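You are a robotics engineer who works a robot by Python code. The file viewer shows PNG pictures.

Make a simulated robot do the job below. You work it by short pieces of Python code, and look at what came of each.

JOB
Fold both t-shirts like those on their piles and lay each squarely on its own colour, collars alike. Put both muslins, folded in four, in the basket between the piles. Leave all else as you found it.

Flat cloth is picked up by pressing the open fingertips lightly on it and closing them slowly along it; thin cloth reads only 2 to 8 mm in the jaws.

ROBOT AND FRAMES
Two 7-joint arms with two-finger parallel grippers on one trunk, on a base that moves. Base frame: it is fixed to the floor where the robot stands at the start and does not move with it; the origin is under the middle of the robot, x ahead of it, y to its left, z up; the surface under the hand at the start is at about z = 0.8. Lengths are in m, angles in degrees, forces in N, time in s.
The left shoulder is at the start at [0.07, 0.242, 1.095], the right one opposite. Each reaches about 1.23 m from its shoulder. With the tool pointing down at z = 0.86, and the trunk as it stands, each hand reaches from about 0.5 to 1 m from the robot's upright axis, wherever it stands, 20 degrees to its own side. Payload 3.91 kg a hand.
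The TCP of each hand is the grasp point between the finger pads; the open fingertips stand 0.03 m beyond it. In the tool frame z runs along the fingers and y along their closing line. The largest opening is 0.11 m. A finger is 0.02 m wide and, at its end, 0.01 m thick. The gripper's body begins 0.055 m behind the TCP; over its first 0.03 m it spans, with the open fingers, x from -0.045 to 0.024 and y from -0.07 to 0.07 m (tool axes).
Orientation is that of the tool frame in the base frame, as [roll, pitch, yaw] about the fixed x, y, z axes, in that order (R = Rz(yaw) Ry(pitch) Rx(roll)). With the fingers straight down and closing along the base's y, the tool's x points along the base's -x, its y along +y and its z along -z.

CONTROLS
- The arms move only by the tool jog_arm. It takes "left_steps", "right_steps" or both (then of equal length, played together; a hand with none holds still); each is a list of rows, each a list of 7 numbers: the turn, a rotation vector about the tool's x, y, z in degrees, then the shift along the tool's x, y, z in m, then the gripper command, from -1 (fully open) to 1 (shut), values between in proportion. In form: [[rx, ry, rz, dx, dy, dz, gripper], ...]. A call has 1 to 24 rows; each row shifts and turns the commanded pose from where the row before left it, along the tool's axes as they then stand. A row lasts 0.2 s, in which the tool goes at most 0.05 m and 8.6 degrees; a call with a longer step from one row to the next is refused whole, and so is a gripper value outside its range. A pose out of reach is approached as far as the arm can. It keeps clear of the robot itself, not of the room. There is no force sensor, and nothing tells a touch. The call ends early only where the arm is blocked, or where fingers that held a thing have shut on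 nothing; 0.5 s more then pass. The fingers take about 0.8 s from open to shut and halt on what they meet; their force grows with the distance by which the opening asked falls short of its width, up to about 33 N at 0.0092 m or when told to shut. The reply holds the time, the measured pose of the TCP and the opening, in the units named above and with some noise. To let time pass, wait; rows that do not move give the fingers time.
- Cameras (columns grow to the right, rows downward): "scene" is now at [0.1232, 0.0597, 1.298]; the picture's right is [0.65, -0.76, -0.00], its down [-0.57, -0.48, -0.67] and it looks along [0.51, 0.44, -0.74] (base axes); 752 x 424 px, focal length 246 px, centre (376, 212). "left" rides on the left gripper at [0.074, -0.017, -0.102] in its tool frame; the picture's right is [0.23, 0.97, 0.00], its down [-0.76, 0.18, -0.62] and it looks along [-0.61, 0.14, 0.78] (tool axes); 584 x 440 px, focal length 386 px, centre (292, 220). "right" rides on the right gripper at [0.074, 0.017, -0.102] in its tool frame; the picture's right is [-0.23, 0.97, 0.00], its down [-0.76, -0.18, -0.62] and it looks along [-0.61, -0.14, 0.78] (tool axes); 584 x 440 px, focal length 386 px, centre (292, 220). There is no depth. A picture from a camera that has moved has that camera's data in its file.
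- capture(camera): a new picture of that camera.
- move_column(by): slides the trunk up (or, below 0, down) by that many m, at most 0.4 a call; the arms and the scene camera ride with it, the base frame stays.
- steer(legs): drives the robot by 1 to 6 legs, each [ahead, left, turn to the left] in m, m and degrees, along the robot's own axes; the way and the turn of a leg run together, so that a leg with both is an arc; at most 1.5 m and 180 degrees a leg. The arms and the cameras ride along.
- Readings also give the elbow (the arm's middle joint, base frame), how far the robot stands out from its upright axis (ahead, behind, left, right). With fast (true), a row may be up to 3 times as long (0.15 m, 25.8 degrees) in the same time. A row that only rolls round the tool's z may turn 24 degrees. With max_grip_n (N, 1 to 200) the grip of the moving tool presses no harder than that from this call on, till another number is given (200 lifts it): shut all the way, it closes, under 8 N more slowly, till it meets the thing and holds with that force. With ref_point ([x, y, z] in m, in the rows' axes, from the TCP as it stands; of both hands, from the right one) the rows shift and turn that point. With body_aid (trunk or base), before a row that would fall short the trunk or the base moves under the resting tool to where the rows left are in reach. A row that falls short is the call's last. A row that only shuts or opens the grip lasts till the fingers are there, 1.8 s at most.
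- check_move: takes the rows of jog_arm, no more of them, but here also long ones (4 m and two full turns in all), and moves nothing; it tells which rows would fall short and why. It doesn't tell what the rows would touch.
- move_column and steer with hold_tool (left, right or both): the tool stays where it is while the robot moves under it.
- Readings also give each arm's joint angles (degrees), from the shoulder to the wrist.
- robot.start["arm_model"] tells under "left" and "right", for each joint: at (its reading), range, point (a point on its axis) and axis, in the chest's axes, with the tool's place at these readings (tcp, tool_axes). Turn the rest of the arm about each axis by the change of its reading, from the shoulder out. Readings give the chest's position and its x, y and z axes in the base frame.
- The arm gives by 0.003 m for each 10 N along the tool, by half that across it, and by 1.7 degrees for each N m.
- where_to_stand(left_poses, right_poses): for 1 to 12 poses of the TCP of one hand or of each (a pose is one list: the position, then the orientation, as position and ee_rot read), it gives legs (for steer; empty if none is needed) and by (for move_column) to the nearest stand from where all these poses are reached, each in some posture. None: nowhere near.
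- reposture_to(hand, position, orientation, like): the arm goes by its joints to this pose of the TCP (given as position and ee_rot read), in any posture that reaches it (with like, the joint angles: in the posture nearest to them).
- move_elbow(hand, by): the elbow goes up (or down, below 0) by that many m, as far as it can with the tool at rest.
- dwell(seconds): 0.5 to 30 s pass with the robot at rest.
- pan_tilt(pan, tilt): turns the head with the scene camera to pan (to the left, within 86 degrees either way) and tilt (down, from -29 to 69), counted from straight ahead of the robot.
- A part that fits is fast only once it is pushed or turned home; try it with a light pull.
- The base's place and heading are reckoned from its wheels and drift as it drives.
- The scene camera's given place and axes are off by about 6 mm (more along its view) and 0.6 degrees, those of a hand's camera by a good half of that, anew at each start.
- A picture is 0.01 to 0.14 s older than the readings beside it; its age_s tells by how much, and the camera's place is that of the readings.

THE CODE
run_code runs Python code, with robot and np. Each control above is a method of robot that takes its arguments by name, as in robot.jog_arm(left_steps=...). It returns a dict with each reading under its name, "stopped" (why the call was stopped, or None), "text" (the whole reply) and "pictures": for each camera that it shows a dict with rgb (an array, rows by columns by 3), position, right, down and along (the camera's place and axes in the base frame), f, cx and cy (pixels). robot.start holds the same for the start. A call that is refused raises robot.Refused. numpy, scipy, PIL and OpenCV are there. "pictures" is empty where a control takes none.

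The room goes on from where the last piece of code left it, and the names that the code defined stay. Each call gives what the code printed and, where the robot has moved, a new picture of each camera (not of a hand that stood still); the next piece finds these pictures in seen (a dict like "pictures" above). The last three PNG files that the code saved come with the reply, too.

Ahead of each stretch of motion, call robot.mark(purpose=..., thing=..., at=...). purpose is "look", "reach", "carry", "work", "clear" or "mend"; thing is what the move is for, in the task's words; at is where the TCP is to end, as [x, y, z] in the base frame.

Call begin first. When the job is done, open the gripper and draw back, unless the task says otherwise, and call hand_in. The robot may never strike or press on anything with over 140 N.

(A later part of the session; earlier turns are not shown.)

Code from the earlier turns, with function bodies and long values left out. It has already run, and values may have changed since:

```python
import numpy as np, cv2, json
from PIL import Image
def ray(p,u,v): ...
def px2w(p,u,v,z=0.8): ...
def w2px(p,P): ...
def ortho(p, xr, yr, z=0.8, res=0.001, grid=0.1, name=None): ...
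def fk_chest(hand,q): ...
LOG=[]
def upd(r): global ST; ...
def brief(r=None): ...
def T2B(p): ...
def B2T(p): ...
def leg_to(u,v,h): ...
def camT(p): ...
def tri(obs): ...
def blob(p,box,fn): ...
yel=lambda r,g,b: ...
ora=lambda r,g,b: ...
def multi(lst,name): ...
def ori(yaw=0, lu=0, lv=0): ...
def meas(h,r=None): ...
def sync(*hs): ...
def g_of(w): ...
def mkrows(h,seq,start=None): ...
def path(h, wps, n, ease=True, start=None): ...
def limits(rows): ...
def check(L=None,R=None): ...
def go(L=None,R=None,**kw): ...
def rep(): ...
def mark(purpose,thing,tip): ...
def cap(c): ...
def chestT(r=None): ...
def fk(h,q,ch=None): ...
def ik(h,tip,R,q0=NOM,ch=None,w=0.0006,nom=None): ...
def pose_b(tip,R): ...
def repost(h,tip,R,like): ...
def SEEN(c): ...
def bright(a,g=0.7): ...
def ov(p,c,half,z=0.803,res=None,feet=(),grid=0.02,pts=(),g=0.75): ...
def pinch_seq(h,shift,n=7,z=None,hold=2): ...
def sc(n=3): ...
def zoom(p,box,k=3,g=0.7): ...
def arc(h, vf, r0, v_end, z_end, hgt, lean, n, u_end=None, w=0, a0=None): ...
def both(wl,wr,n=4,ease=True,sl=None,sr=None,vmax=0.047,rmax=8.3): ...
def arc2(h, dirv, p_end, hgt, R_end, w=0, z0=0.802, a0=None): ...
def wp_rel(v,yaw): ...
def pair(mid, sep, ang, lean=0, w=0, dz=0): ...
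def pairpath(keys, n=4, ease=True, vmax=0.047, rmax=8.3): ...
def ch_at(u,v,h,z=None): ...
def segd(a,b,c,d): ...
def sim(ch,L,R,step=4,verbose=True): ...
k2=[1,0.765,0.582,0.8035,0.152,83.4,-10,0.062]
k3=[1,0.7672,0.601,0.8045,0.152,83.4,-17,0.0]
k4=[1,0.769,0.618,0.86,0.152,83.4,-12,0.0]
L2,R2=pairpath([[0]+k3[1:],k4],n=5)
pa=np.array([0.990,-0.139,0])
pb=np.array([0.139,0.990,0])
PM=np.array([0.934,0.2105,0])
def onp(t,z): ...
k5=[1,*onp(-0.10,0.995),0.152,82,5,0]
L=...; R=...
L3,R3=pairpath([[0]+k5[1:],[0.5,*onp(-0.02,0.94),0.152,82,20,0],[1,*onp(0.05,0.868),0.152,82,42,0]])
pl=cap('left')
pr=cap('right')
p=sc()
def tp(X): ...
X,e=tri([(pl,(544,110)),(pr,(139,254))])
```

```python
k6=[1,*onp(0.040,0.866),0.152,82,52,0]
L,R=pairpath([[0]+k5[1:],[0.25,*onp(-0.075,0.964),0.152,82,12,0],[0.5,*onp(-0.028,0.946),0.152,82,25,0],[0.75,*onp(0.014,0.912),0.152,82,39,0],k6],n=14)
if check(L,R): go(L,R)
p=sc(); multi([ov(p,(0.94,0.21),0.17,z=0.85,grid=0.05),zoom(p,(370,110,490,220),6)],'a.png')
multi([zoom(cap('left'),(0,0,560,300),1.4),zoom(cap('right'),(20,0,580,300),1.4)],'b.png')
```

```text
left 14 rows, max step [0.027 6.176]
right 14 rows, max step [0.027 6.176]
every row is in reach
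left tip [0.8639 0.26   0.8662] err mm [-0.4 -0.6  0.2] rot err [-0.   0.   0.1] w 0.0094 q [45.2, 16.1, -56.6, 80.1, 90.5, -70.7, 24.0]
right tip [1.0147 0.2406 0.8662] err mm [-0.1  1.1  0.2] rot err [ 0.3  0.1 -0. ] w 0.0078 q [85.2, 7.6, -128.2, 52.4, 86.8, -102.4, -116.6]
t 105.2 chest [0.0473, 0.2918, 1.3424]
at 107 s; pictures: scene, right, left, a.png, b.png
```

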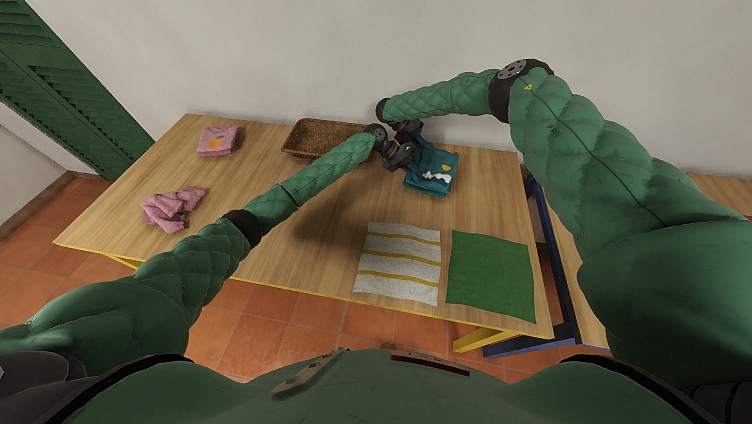

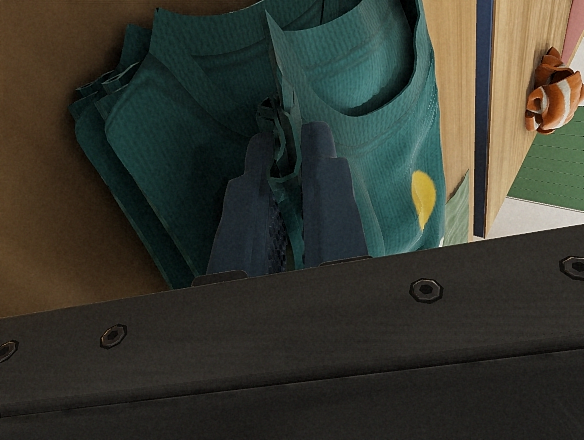

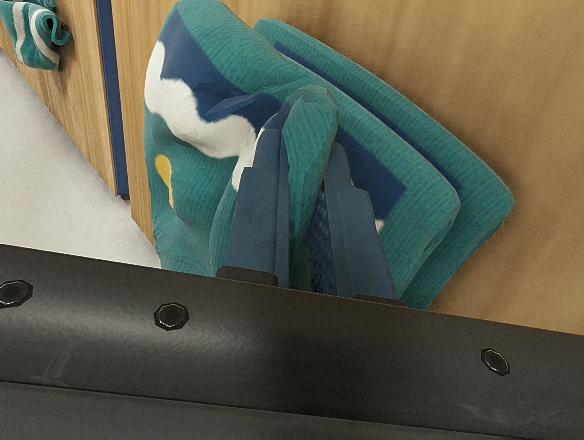

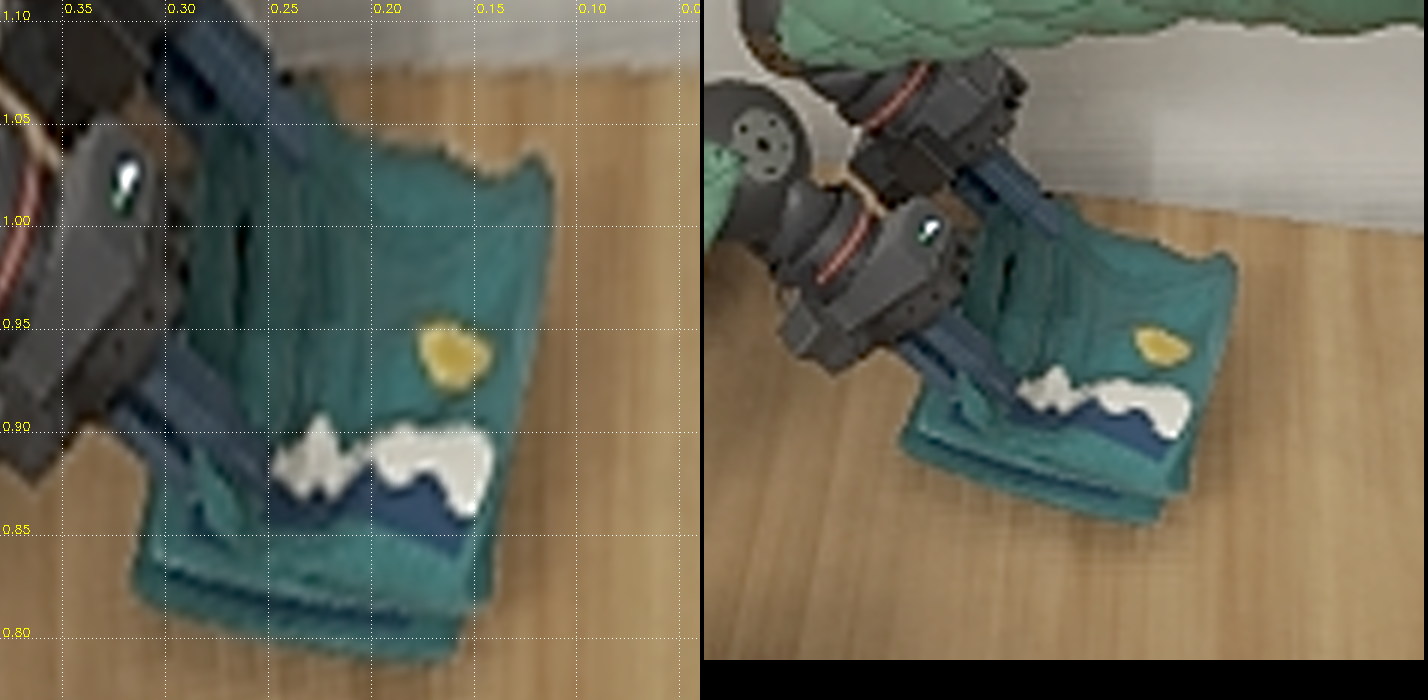

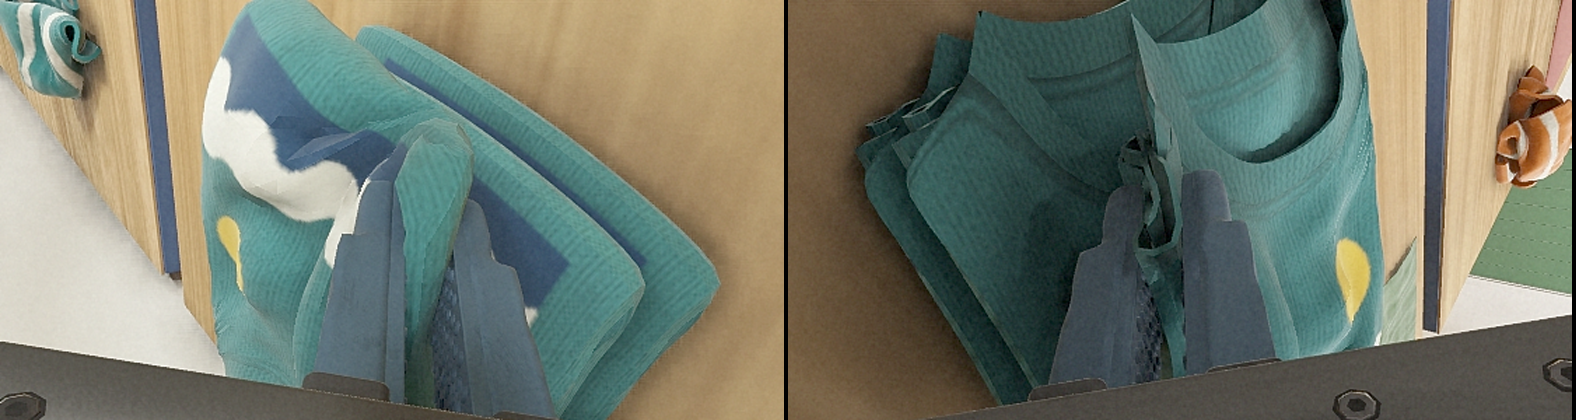

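```python
k7=[1,*onp(0.053,0.861),0.152,82,56,0]
L,R=pairpath([[0]+k6[1:],k7],n=4)
go(L,R)
mark('clear','teal t-shirt: let go on the pile',[0.95,0.36,0.93])
k8=[1,*onp(0.15,0.945),0.17,82,35,0.04]
L,R=pairpath([[0]+k7[1:],[0.28,*onp(0.056,0.868),0.152,82,56,0.034],[0.62,*onp(0.11,0.874),0.152,82,54,0.036],k8],n=13,ease=False)
if check(L,R): go(L,R)
p=sc(); multi([ov(p,(0.94,0.21),0.17,z=0.85,grid=0.05),zoom(p,(370,110,490,220),6)],'a.png')
multi([zoom(cap('left'),(0,0,560,300),1.4),zoom(cap('right'),(20,0,580,300),1.4)],'b.png')
```

```text
left tip [0.866  0.2729 0.8612] err mm [-0.1 -0.7  0.2] rot err [ 0.1 -0.3  0.1] w 0.009 q [43.4, 16.4, -54.4, 78.5, 93.7, -70.6, 19.7]
right tip [1.0166 0.252  0.8605] err mm [ 0.  -0.4 -0.5] rot err [-0.1  0.1  0.3] w 0.0078 q [83.4, 3.9, -130.5, 46.9, 86.5, -104.7, -118.7]
t 112.9 chest [0.0471, 0.2922, 1.3445]
left 13 rows, max step [0.023 5.478]
right 13 rows, max step [0.023 5.478]
every row is in reach
left tip [0.8702 0.3704 0.9451] err mm [-0.4 -0.4  0.1] rot err [-0.1 -0.1  0.1] w 0.0413 q [53.8, 24.5, -59.3, 88.5, 85.0, -80.6, 33.6]
right tip [1.0383 0.3473 0.9445] err mm [-0.7  0.2 -0.5] rot err [ 0.  -0.   0.1] w 0.0386 q [89.4, 6.0, -119.4, 51.4, 91.7, -97.4, -117.4]
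t 116.7 chest [0.0472, 0.2932, 1.3446]
at 117 s; pictures: scene, right, left, a.png, b.png
```

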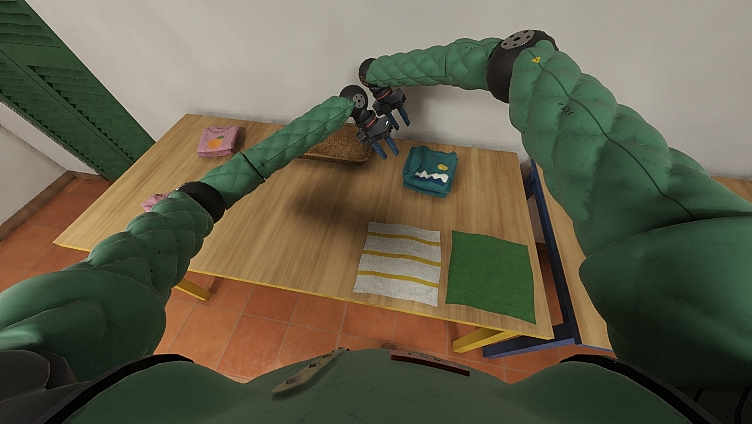

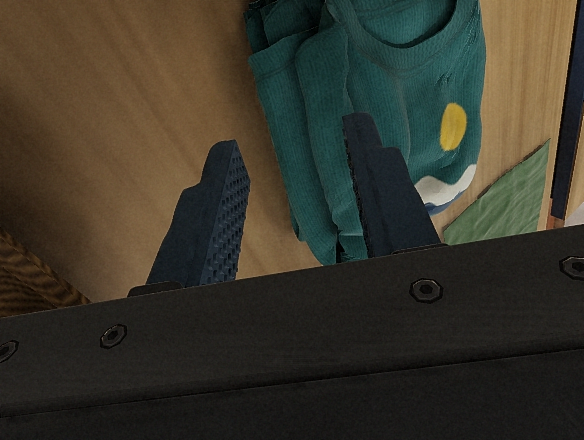

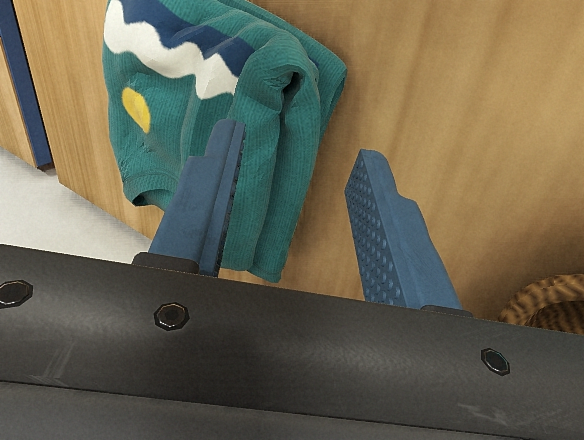

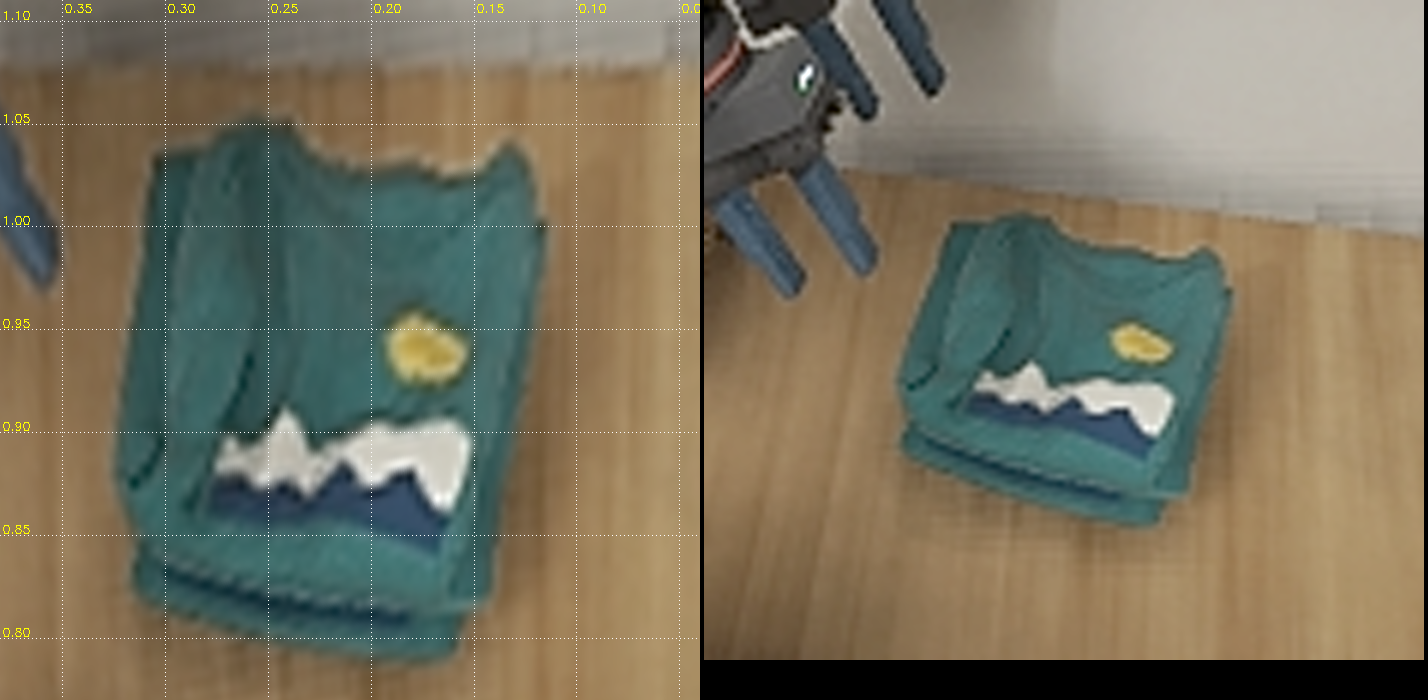

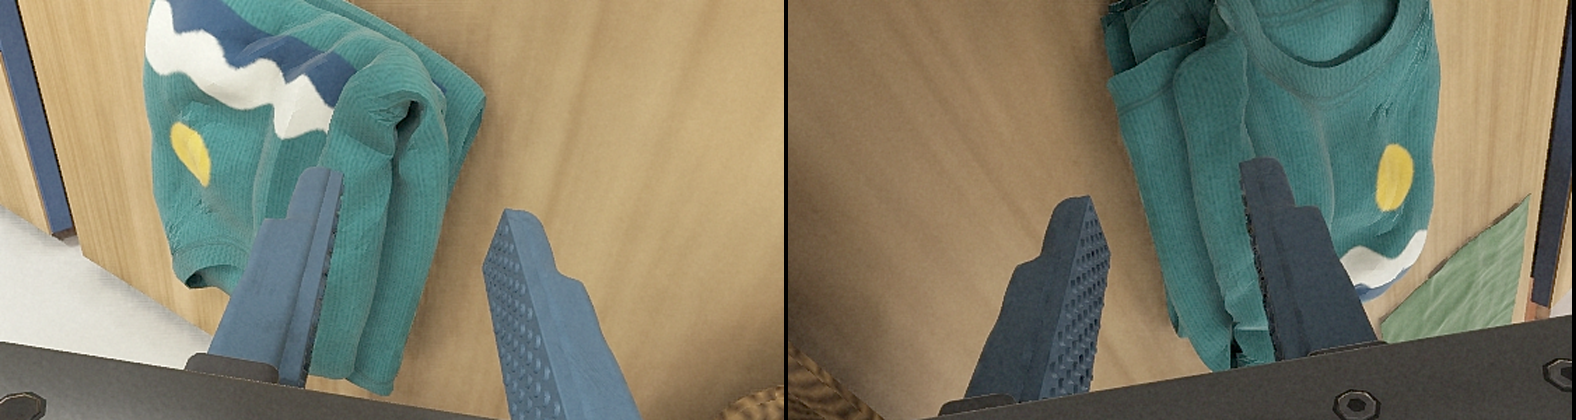

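```python
pl=cap('left'); pr=cap('right')
o=[(pl,blob(pl,(115,80,160,140),yel)),(pr,blob(pr,(435,95,475,158),lambda r,g,b:(r>110)&(g>95)&(b<0.5*g))),(p,blob(p,(436,162,451,172),yel))]
X,e=tri(o); print('sun',X,tp(X),e)
X,e=tri([(pl,(112,50)),(pr,(476,168)),(p,(449.5,175))]); print('white right top',X,tp(X),e)
X,e=tri([(pl,(203,98)),(pr,(432,182)),(p,(424.6,170.5))]); print('white peak',X,tp(X),e)
multi([ov(pl,(0.94,0.21),0.15,z=0.86),ov(pr,(0.94,0.21),0.15,z=0.86)],'a.png')
multi([zoom(pl,(80,0,380,300),2.6),zoom(pr,(220,0,520,300),2.6)],'b.png')
```

```text
sun [0.9185 0.1731 0.8717] [-0.01  -0.039  0.872] [array([-0.2,  0.5]), array([-4.4,  3. ]), array([ 0.9, -0.5])]
white right top [0.8727 0.156  0.8806] [-0.053 -0.062  0.881] [array([-7.3, -6.1]), array([-3., -4.]), array([-1. , -0.4])]
white peak [0.8941 0.2319 0.8726] [-0.042  0.016  0.873] [array([-17.2,  -0.4]), array([-26.6,  10.6]), array([ 2.8, -1.3])]
at 117 s; pictures: a.png, b.png
```

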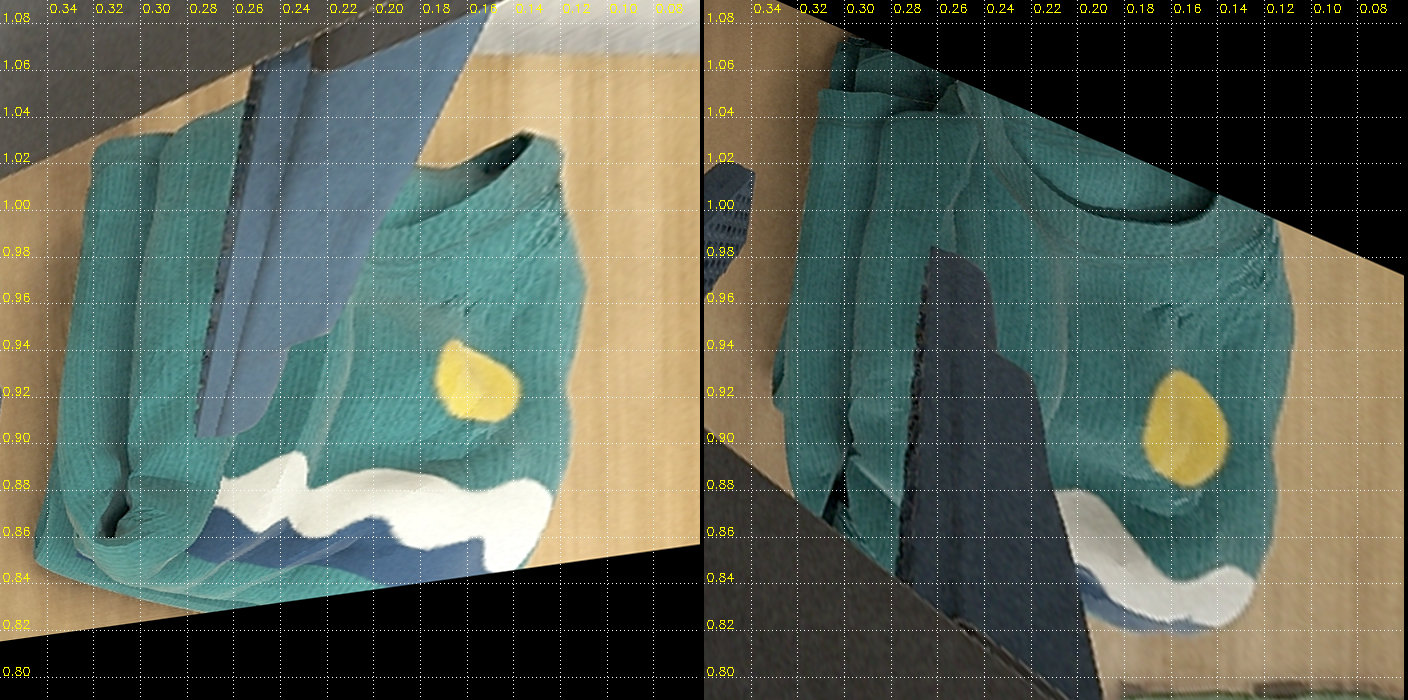

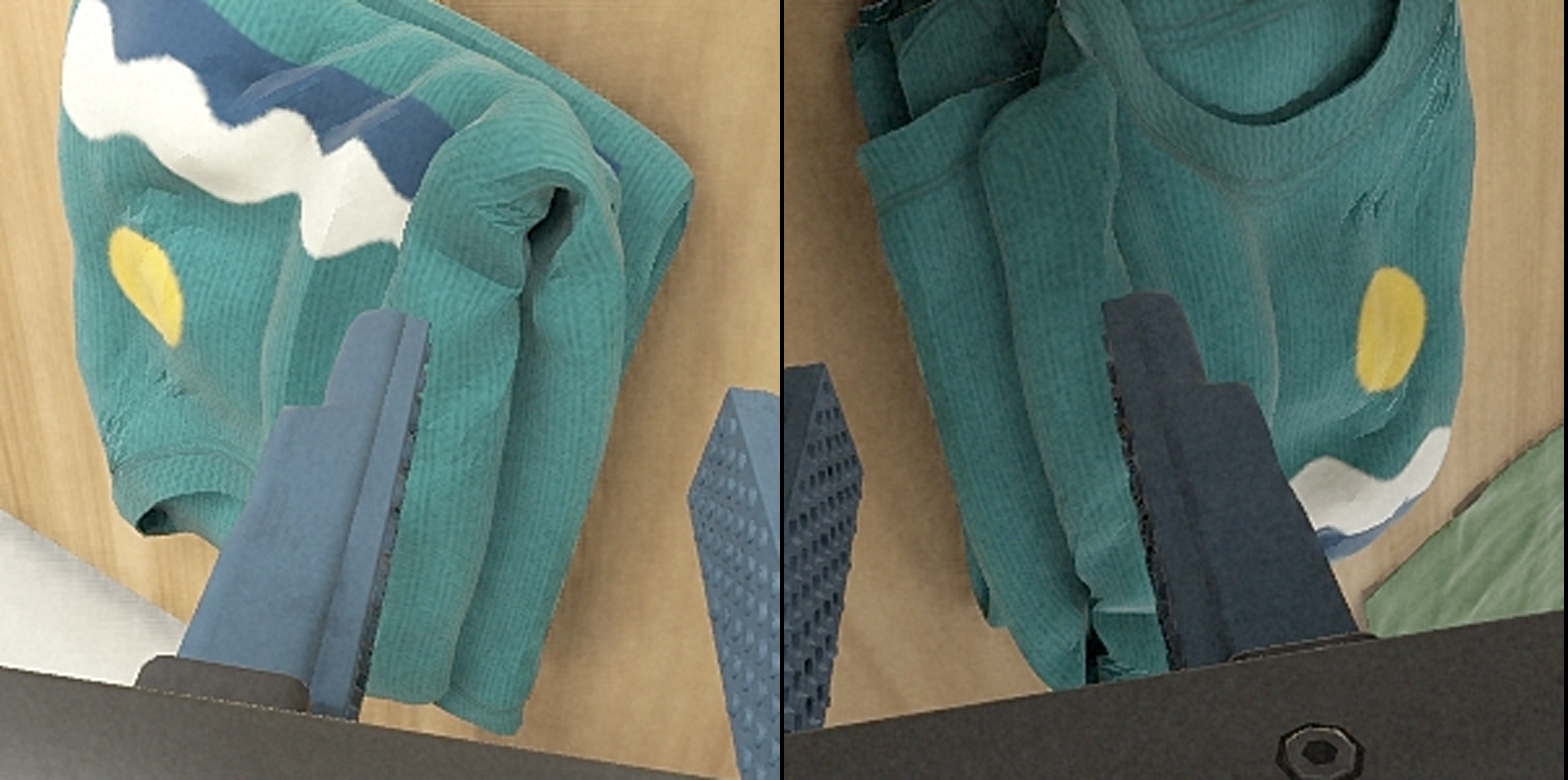

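```python
mark('work','teal t-shirt: smooth it on the pile',[0.93,0.2,0.855])
sync()
k9=[1,*onp(-0.042,0.925),0.135,82,0,0.012]
L,R=pairpath([[0]+k8[1:],[0.5,*onp(0.04,0.95),0.15,82,16,0.025],k9],n=8)
if check(L,R): go(L,R)
pl=cap('left'); pr=cap('right')
multi([ov(pl,(0.94,0.21),0.15,z=0.865),ov(pr,(0.94,0.21),0.15,z=0.865)],'a.png')
multi([zoom(pl,(100,0,584,320),1.6),zoom(pr,(0,0,484,320),1.6)],'b.png')
```

```text
left 8 rows, max step [0.041 6.732]
right 8 rows, max step [0.041 6.732]
every row is in reach
left tip [0.8612 0.1773 0.9247] err mm [-0.1 -1.  -0.3] rot err [ 0.3  0.1 -0. ] w 0.0133 q [65.4, 3.0, -78.6, 80.4, 63.4, -94.8, 55.3]
right tip [0.9954 0.1588 0.9247] err mm [ 0.4 -0.7 -0.3] rot err [ 0.1 -0.2  0. ] w 0.0137 q [90.7, 40.7, -112.1, 84.8, 91.9, -67.9, -117.9]
t 119.2 chest [0.0485, 0.2867, 1.3461]
at 119 s; pictures: scene, right, left, a.png, b.png
```

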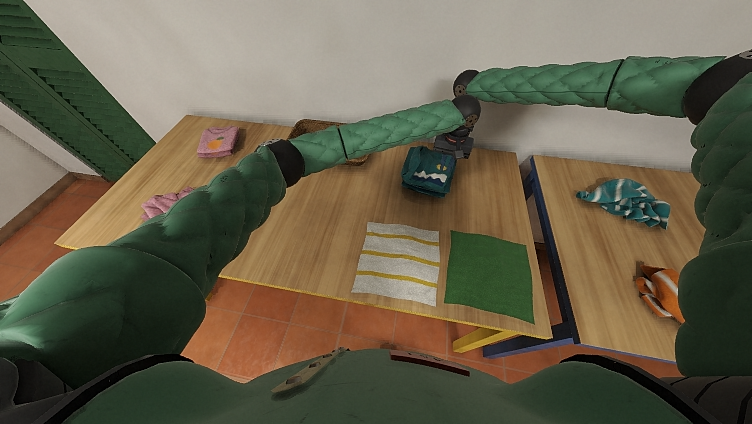

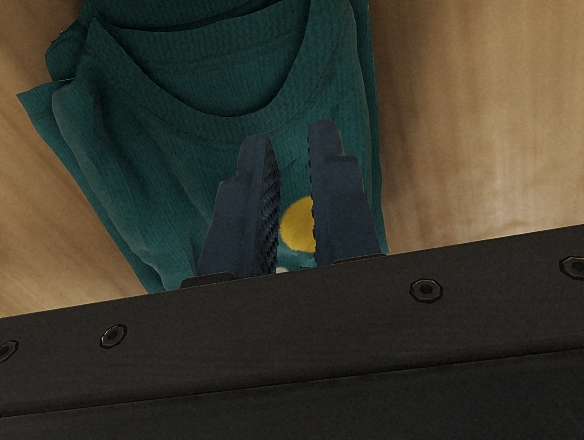

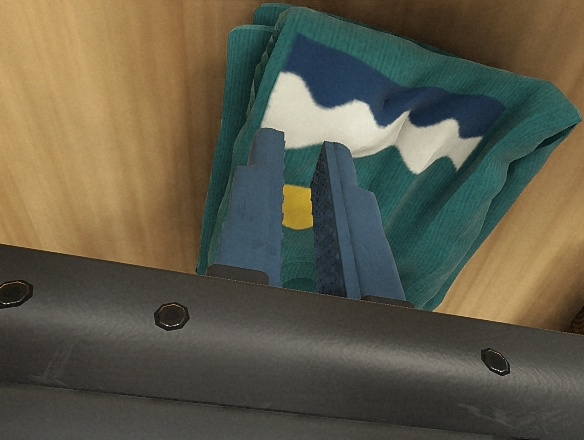

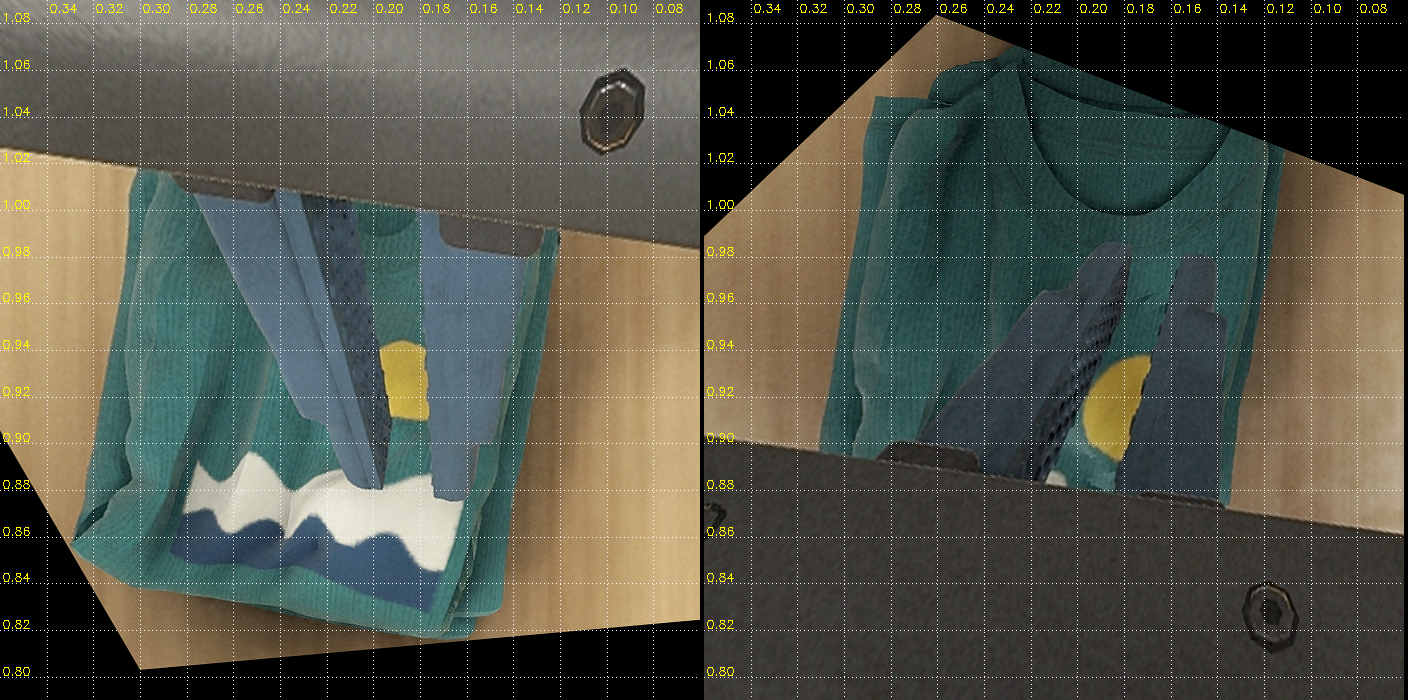

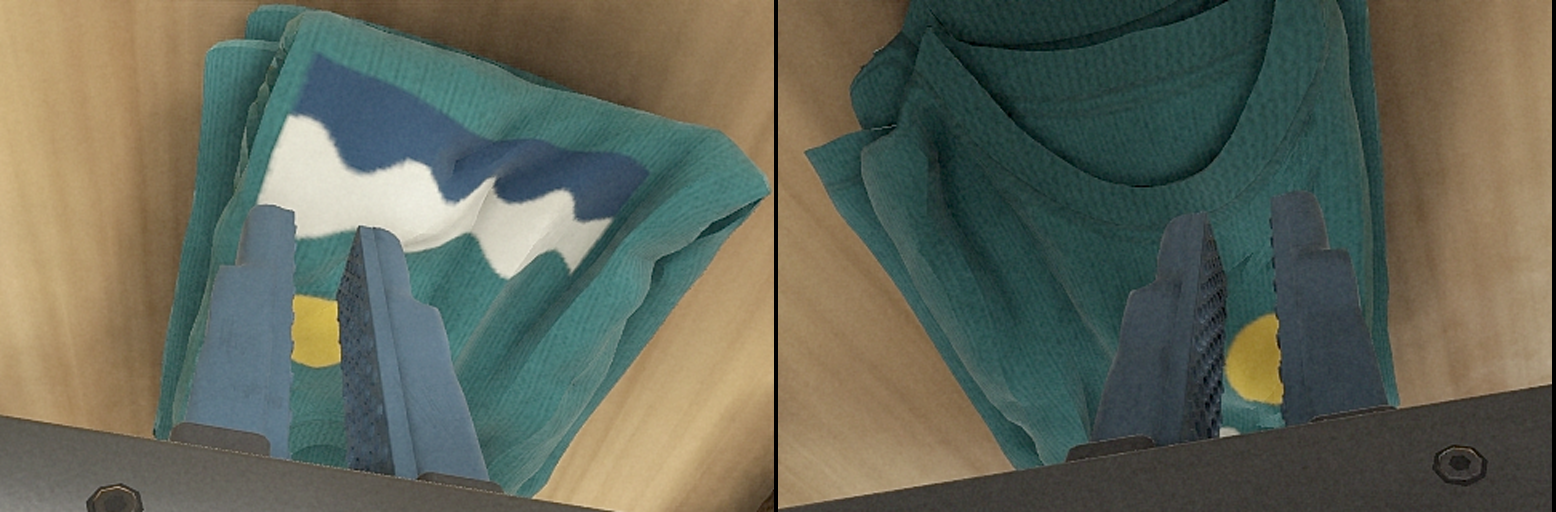

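```python
def onp2(a,t,z): q=PM+t*pb+a*pa; return [q[0],q[1],z]
def seqk(keys,**kw): return pairpath(keys,**kw)
ka=[1,*onp2(-0.018,0.0,0.853),0.125,82,0,0.012]
L,R=pairpath([[0]+k9[1:],[0.55,*onp2(-0.018,-0.002,0.895),0.125,82,0,0.012],ka],n=7)
kb=[1,*onp2(-0.018,0.006,0.853),0.125,82,0,0.11]
L2,R2=pairpath([[0]+ka[1:],kb],n=10,ease=False)
if check(L+L2,R+R2):
    go(L+L2,R+R2)
pl=cap('left'); pr=cap('right'); p=sc()
multi([zoom(pl,(0,0,584,320),1.3),zoom(pr,(0,0,584,320),1.3)],'b.png')
multi([ov(p,(0.94,0.21),0.17,z=0.85,grid=0.05),zoom(p,(370,110,490,220),6)],'a.png')
```

```text
left 17 rows, max step [0.019 0.   ]
right 17 rows, max step [0.02 0.  ]
every row is in reach
left tip [0.8546 0.2273 0.8536] err mm [-0.6 -0.3  0.6] rot err [ 0.1  0.1 -0.1] w 0.1092 q [61.7, 7.5, -80.5, 81.1, 60.9, -90.4, 52.7]
right tip [0.9789 0.2096 0.8541] err mm [-0.  -0.6  1.1] rot err [ 0.3 -0.1  0. ] w 0.1096 q [86.2, 35.7, -113.4, 82.4, 89.6, -63.6, -114.2]
t 127.9 chest [0.0474, 0.288, 1.346]
at 128 s; pictures: scene, right, left, b.png, a.png
```

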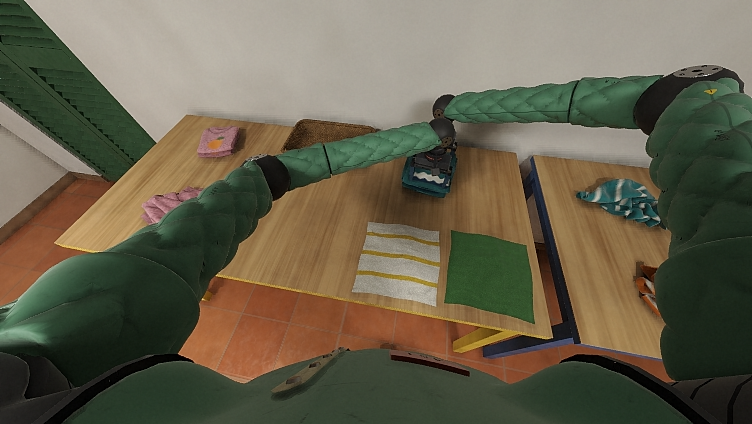

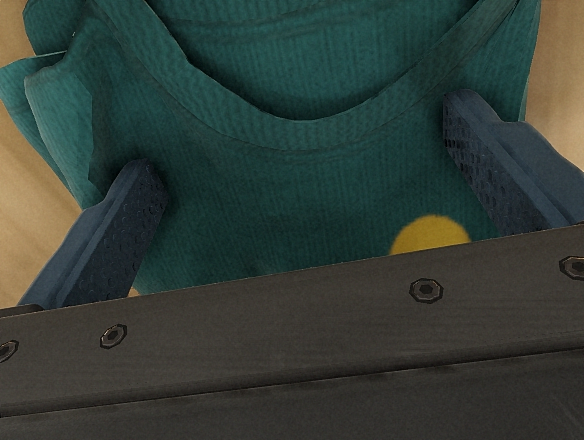

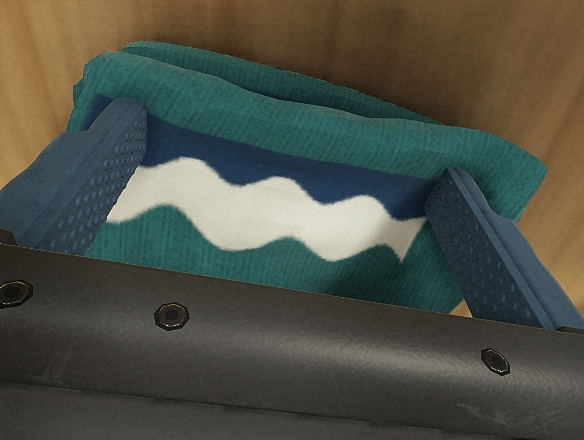

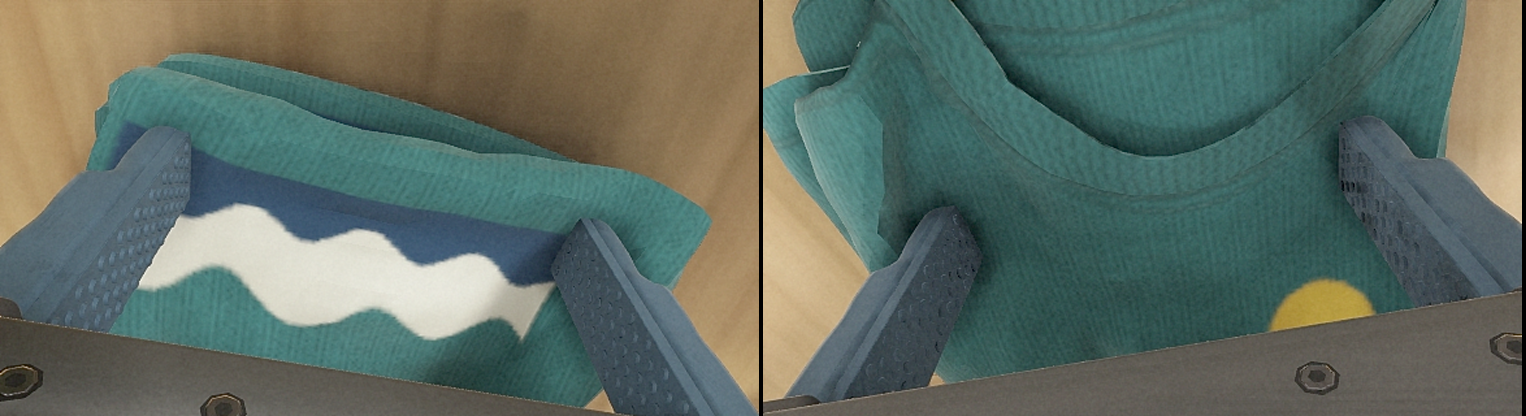

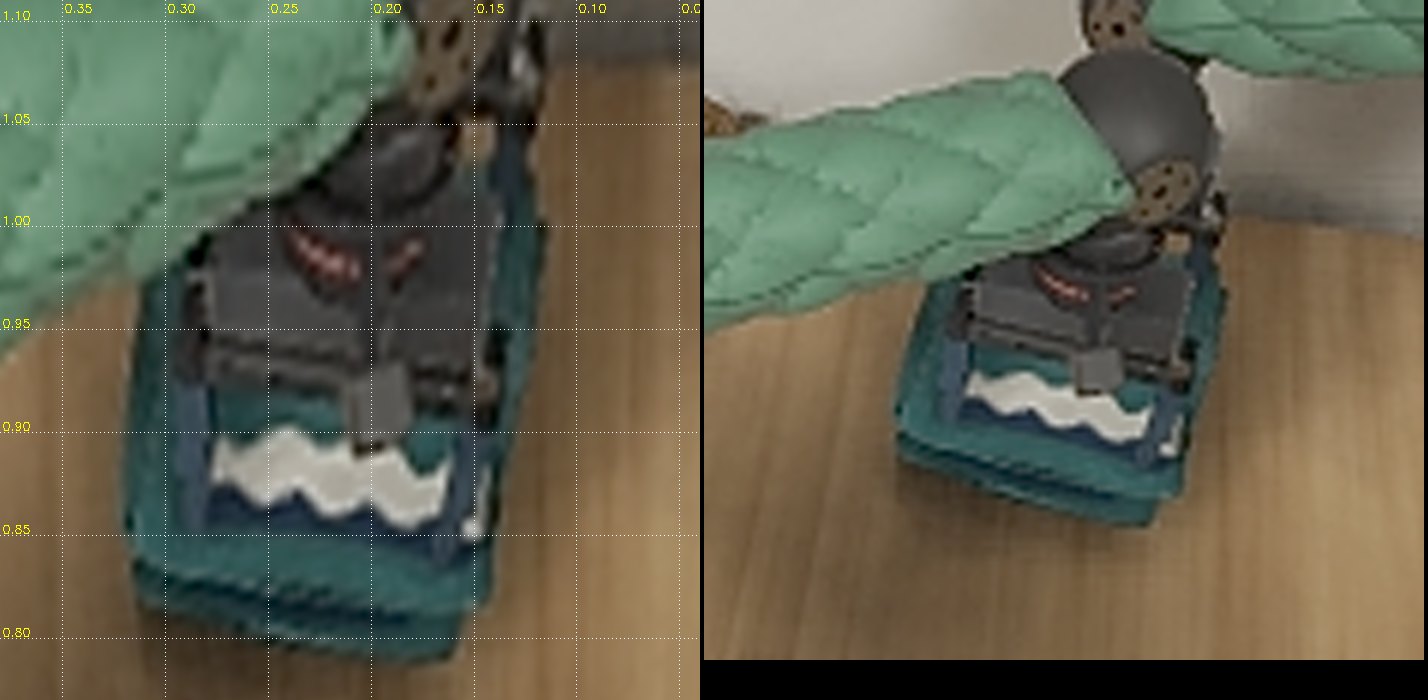

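```python
kc=[1,*onp2(-0.018,0.006,0.846),0.125,82,0,0.11]
L,R=pairpath([[0]+kb[1:],kc],n=3); go(L,R)
kd=[1,*onp2(-0.012,0.02,0.925),0.135,82,0,0.11]
L,R=pairpath([[0]+kc[1:],[0.5,*onp2(-0.018,0.007,0.885),0.125,82,0,0.11],kd],n=6); go(L,R)
pl=cap('left'); pr=cap('right'); p=sc()
multi([zoom(pl,(0,0,584,320),1.3),zoom(pr,(0,0,584,320),1.3)],'b.png')
multi([ov(pl,(0.94,0.21),0.15,z=0.86),ov(pr,(0.94,0.21),0.15,z=0.86)],'a.png')
```

```text
left tip [0.8547 0.2273 0.8511] err mm [-0.5 -0.3  5.1] rot err [-0.1 -0.1 -0.1] w 0.1096 q [61.4, 7.4, -80.5, 80.8, 60.8, -90.0, 52.4]
right tip [0.979  0.21   0.8502] err mm [ 0.1 -0.3  4.2] rot err [ 0.2 -0.2  0. ] w 0.1096 q [85.8, 35.4, -113.3, 81.8, 89.5, -63.4, -114.3]
t 128.8 chest [0.0454, 0.2879, 1.3463]
left tip [0.8577 0.2409 0.9249] err mm [-0.4 -0.4 -0.1] rot err [ 0.2  0.1 -0.1] w 0.1096 q [65.6, 9.2, -78.3, 85.5, 64.7, -94.9, 54.1]
right tip [0.9925 0.2217 0.9258] err mm [ 0.7 -0.9  0.8] rot err [ 0.3 -0.1  0. ] w 0.1096 q [90.9, 35.9, -112.0, 83.6, 92.7, -68.1, -114.5]
t 130.5 chest [0.048, 0.2885, 1.3415]
at 130 s; pictures: scene, right, left, b.png, a.png
```

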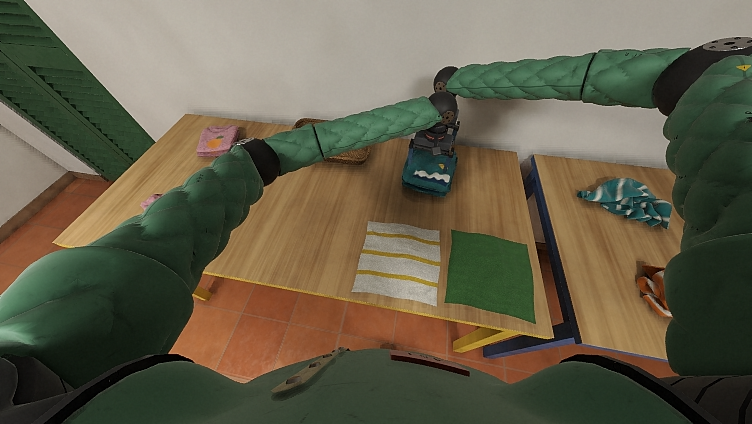

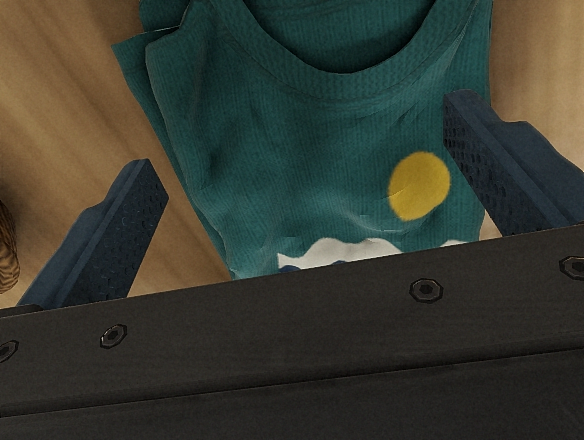

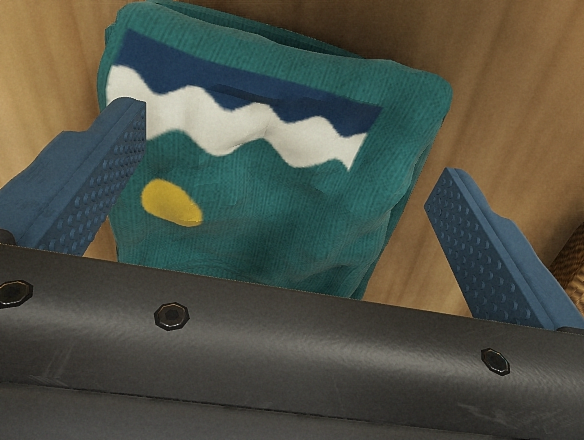

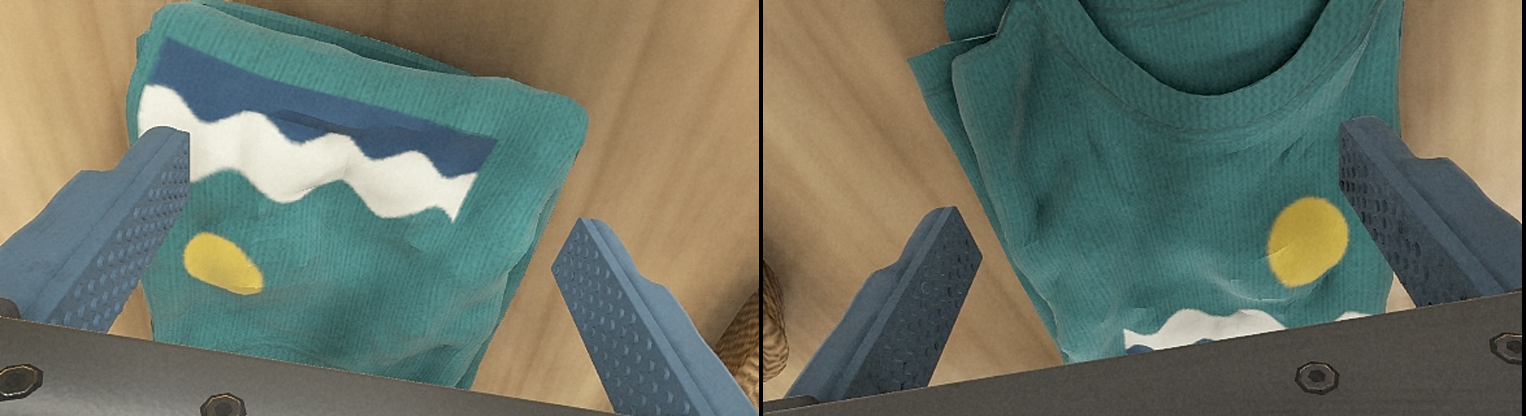

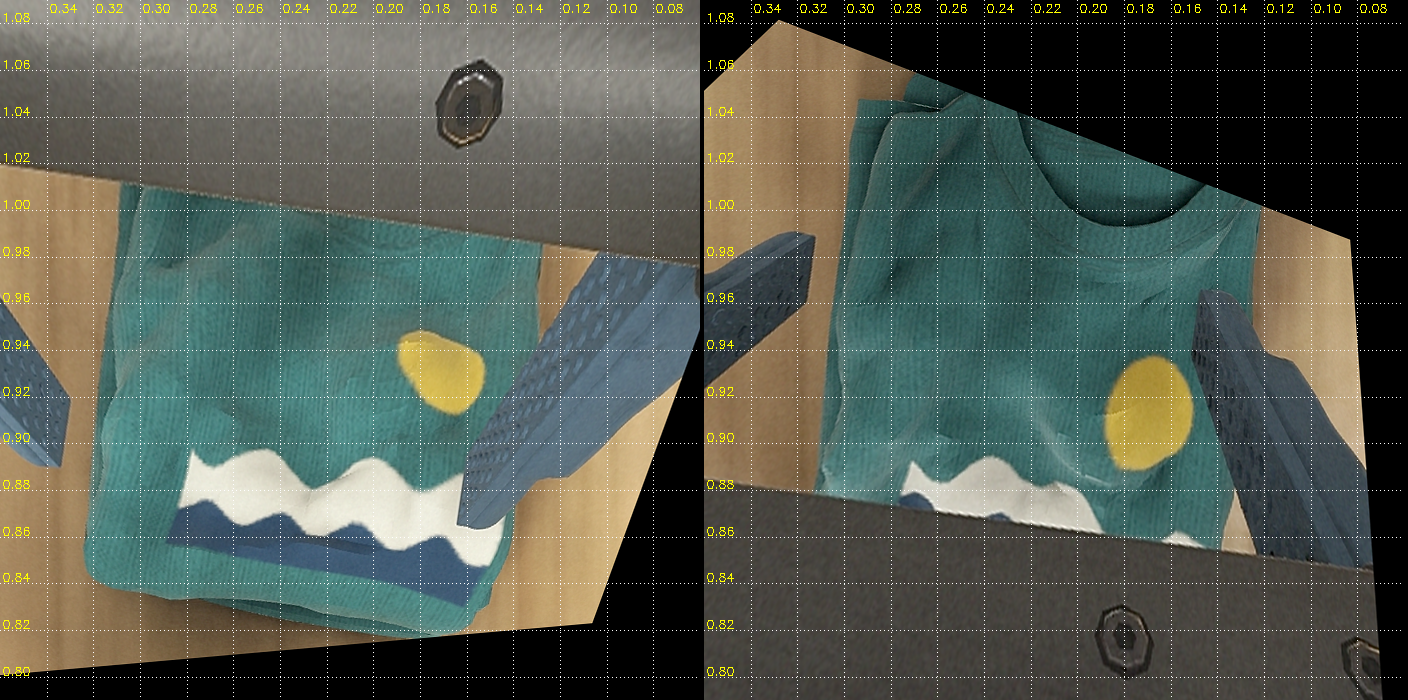

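```python
o=[(pl,blob(pl,(135,172,210,232),yel)),(pr,blob(pr,(380,145,455,225),lambda r,g,b:(r>100)&(g>85)&(b<0.5*g)))]
X,e=tri(o); print('sun',X,tp(X),e)
X,e=tri([(pl,(351,172)),(pr,(277,253))]); print('white left corner',X,tp(X),e)
X,e=tri([(pl,(292,167)),(pr,(329,238))]); print('white peak1',X,tp(X),e)
X,e=tri([(pl,(214,155)),(pr,(380,239))]); print('white peak2',X,tp(X),e)
pr0=camT([r for r in LOG if 'right' in r['pictures']][-5]['pictures']['right'])
print([r['time_s'] for r in LOG][-6:])
Image.fromarray(np.concatenate([bright(pr0['rgb']),bright(pr['rgb'])],1)).save('a.png')
```

```text
sun [0.9226 0.1722 0.8708] [-0.006 -0.039  0.871] [array([-3.2, -0.1]), array([-3.4,  0.2])]
white left corner [0.8949 0.2744 0.8637] [-0.048  0.058  0.864] [array([-7.2, -2.3]), array([-5.9,  2.3])]
white peak1 [0.8952 0.2384 0.8629] [-0.042  0.022  0.863] [array([-10.1,  -2.2]), array([-8.7,  2.4])]
white peak2 [0.8884 0.2006 0.8696] [-0.044 -0.016  0.87 ] [array([-0.3, -0. ]), array([-0.4,  0. ])]
Traceback (most recent call last):
  File "code41", line 7, in <module>
    pr0=camT([r for r in LOG if 'right' in r['pictures']][-5]['pictures']['right'])
             ~~~~~~~~~~~~~~~~~~~~~~~~~~~~~~~~~~~~~~~~~~~~^^^^
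IndexError: list index out of range
at 130 s; pictures: none, as the robot has not moved
```

```python
sync()
oL=ori(-8,lu=-15); oR=ori(172)
wl=[(0.55,[0.902,0.19,0.90],oL,0.035),(1,[0.905,0.186,0.8525],oL,0.035)]
wr=[(0.55,[1.012,0.216,0.90],oR,0.11),(1,[1.014,0.214,0.8495],oR,0.11)]
L,R=both(wl,wr,n=9)
if check(L,R):
    go(L,R)
    mark('clear','teal t-shirt',[0.8,0.45,1.05])
    L,R=both([(0.3,[0.895,0.19,0.91],oL,0.035),(1,[0.70,0.52,1.06],ori(0),0.05)],[(0.3,[1.01,0.214,0.91],oR,0.11),(1,[0.86,0.10,1.06],ori(110),0.06)],n=10)
    if check(L,R): go(L,R)
p=sc(5)
multi([ov(p,(0.94,0.21),0.17,z=0.86,grid=0.05),zoom(p,(370,110,490,220),6)],'a.png')
```

```text
left 9 rows, max step [0.018 4.302]
right 9 rows, max step [0.015 0.09 ]
every row is in reach
left tip [0.9046 0.1865 0.8563] err mm [-0.4  0.5  3.8] rot err [-0.3 -0.3 -0.1] w 0.0351 q [63.0, 4.3, -83.5, 79.3, 48.6, -81.6, 56.5]
right tip [1.0135 0.2144 0.8515] err mm [-0.5  0.4  2. ] rot err [-0.  -0.1  0.1] w 0.1096 q [85.1, 33.0, -112.2, 75.8, 91.5, -64.6, -118.4]
t 132.6 chest [0.0466, 0.288, 1.3454]
left 20 rows, max step [0.046 1.87 ]
right 20 rows, max step [0.026 6.824]
every row is in reach
left tip [0.6992 0.5201 1.0603] err mm [-0.8  0.1  0.3] rot err [-0.1  0.  -0. ] w 0.0484 q [65.7, 42.8, -68.2, 120.1, 76.4, -102.4, 61.9]
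right tip [0.8591 0.1009 1.0614] err mm [-0.9  0.9  1.4] rot err [-0.1 -0.  -0.1] w 0.0616 q [103.6, 55.8, -113.6, 109.9, 92.6, -75.8, -47.3]
t 137.9 chest [0.0445, 0.2892, 1.3443]
at 138 s; pictures: scene, right, left, a.png
```

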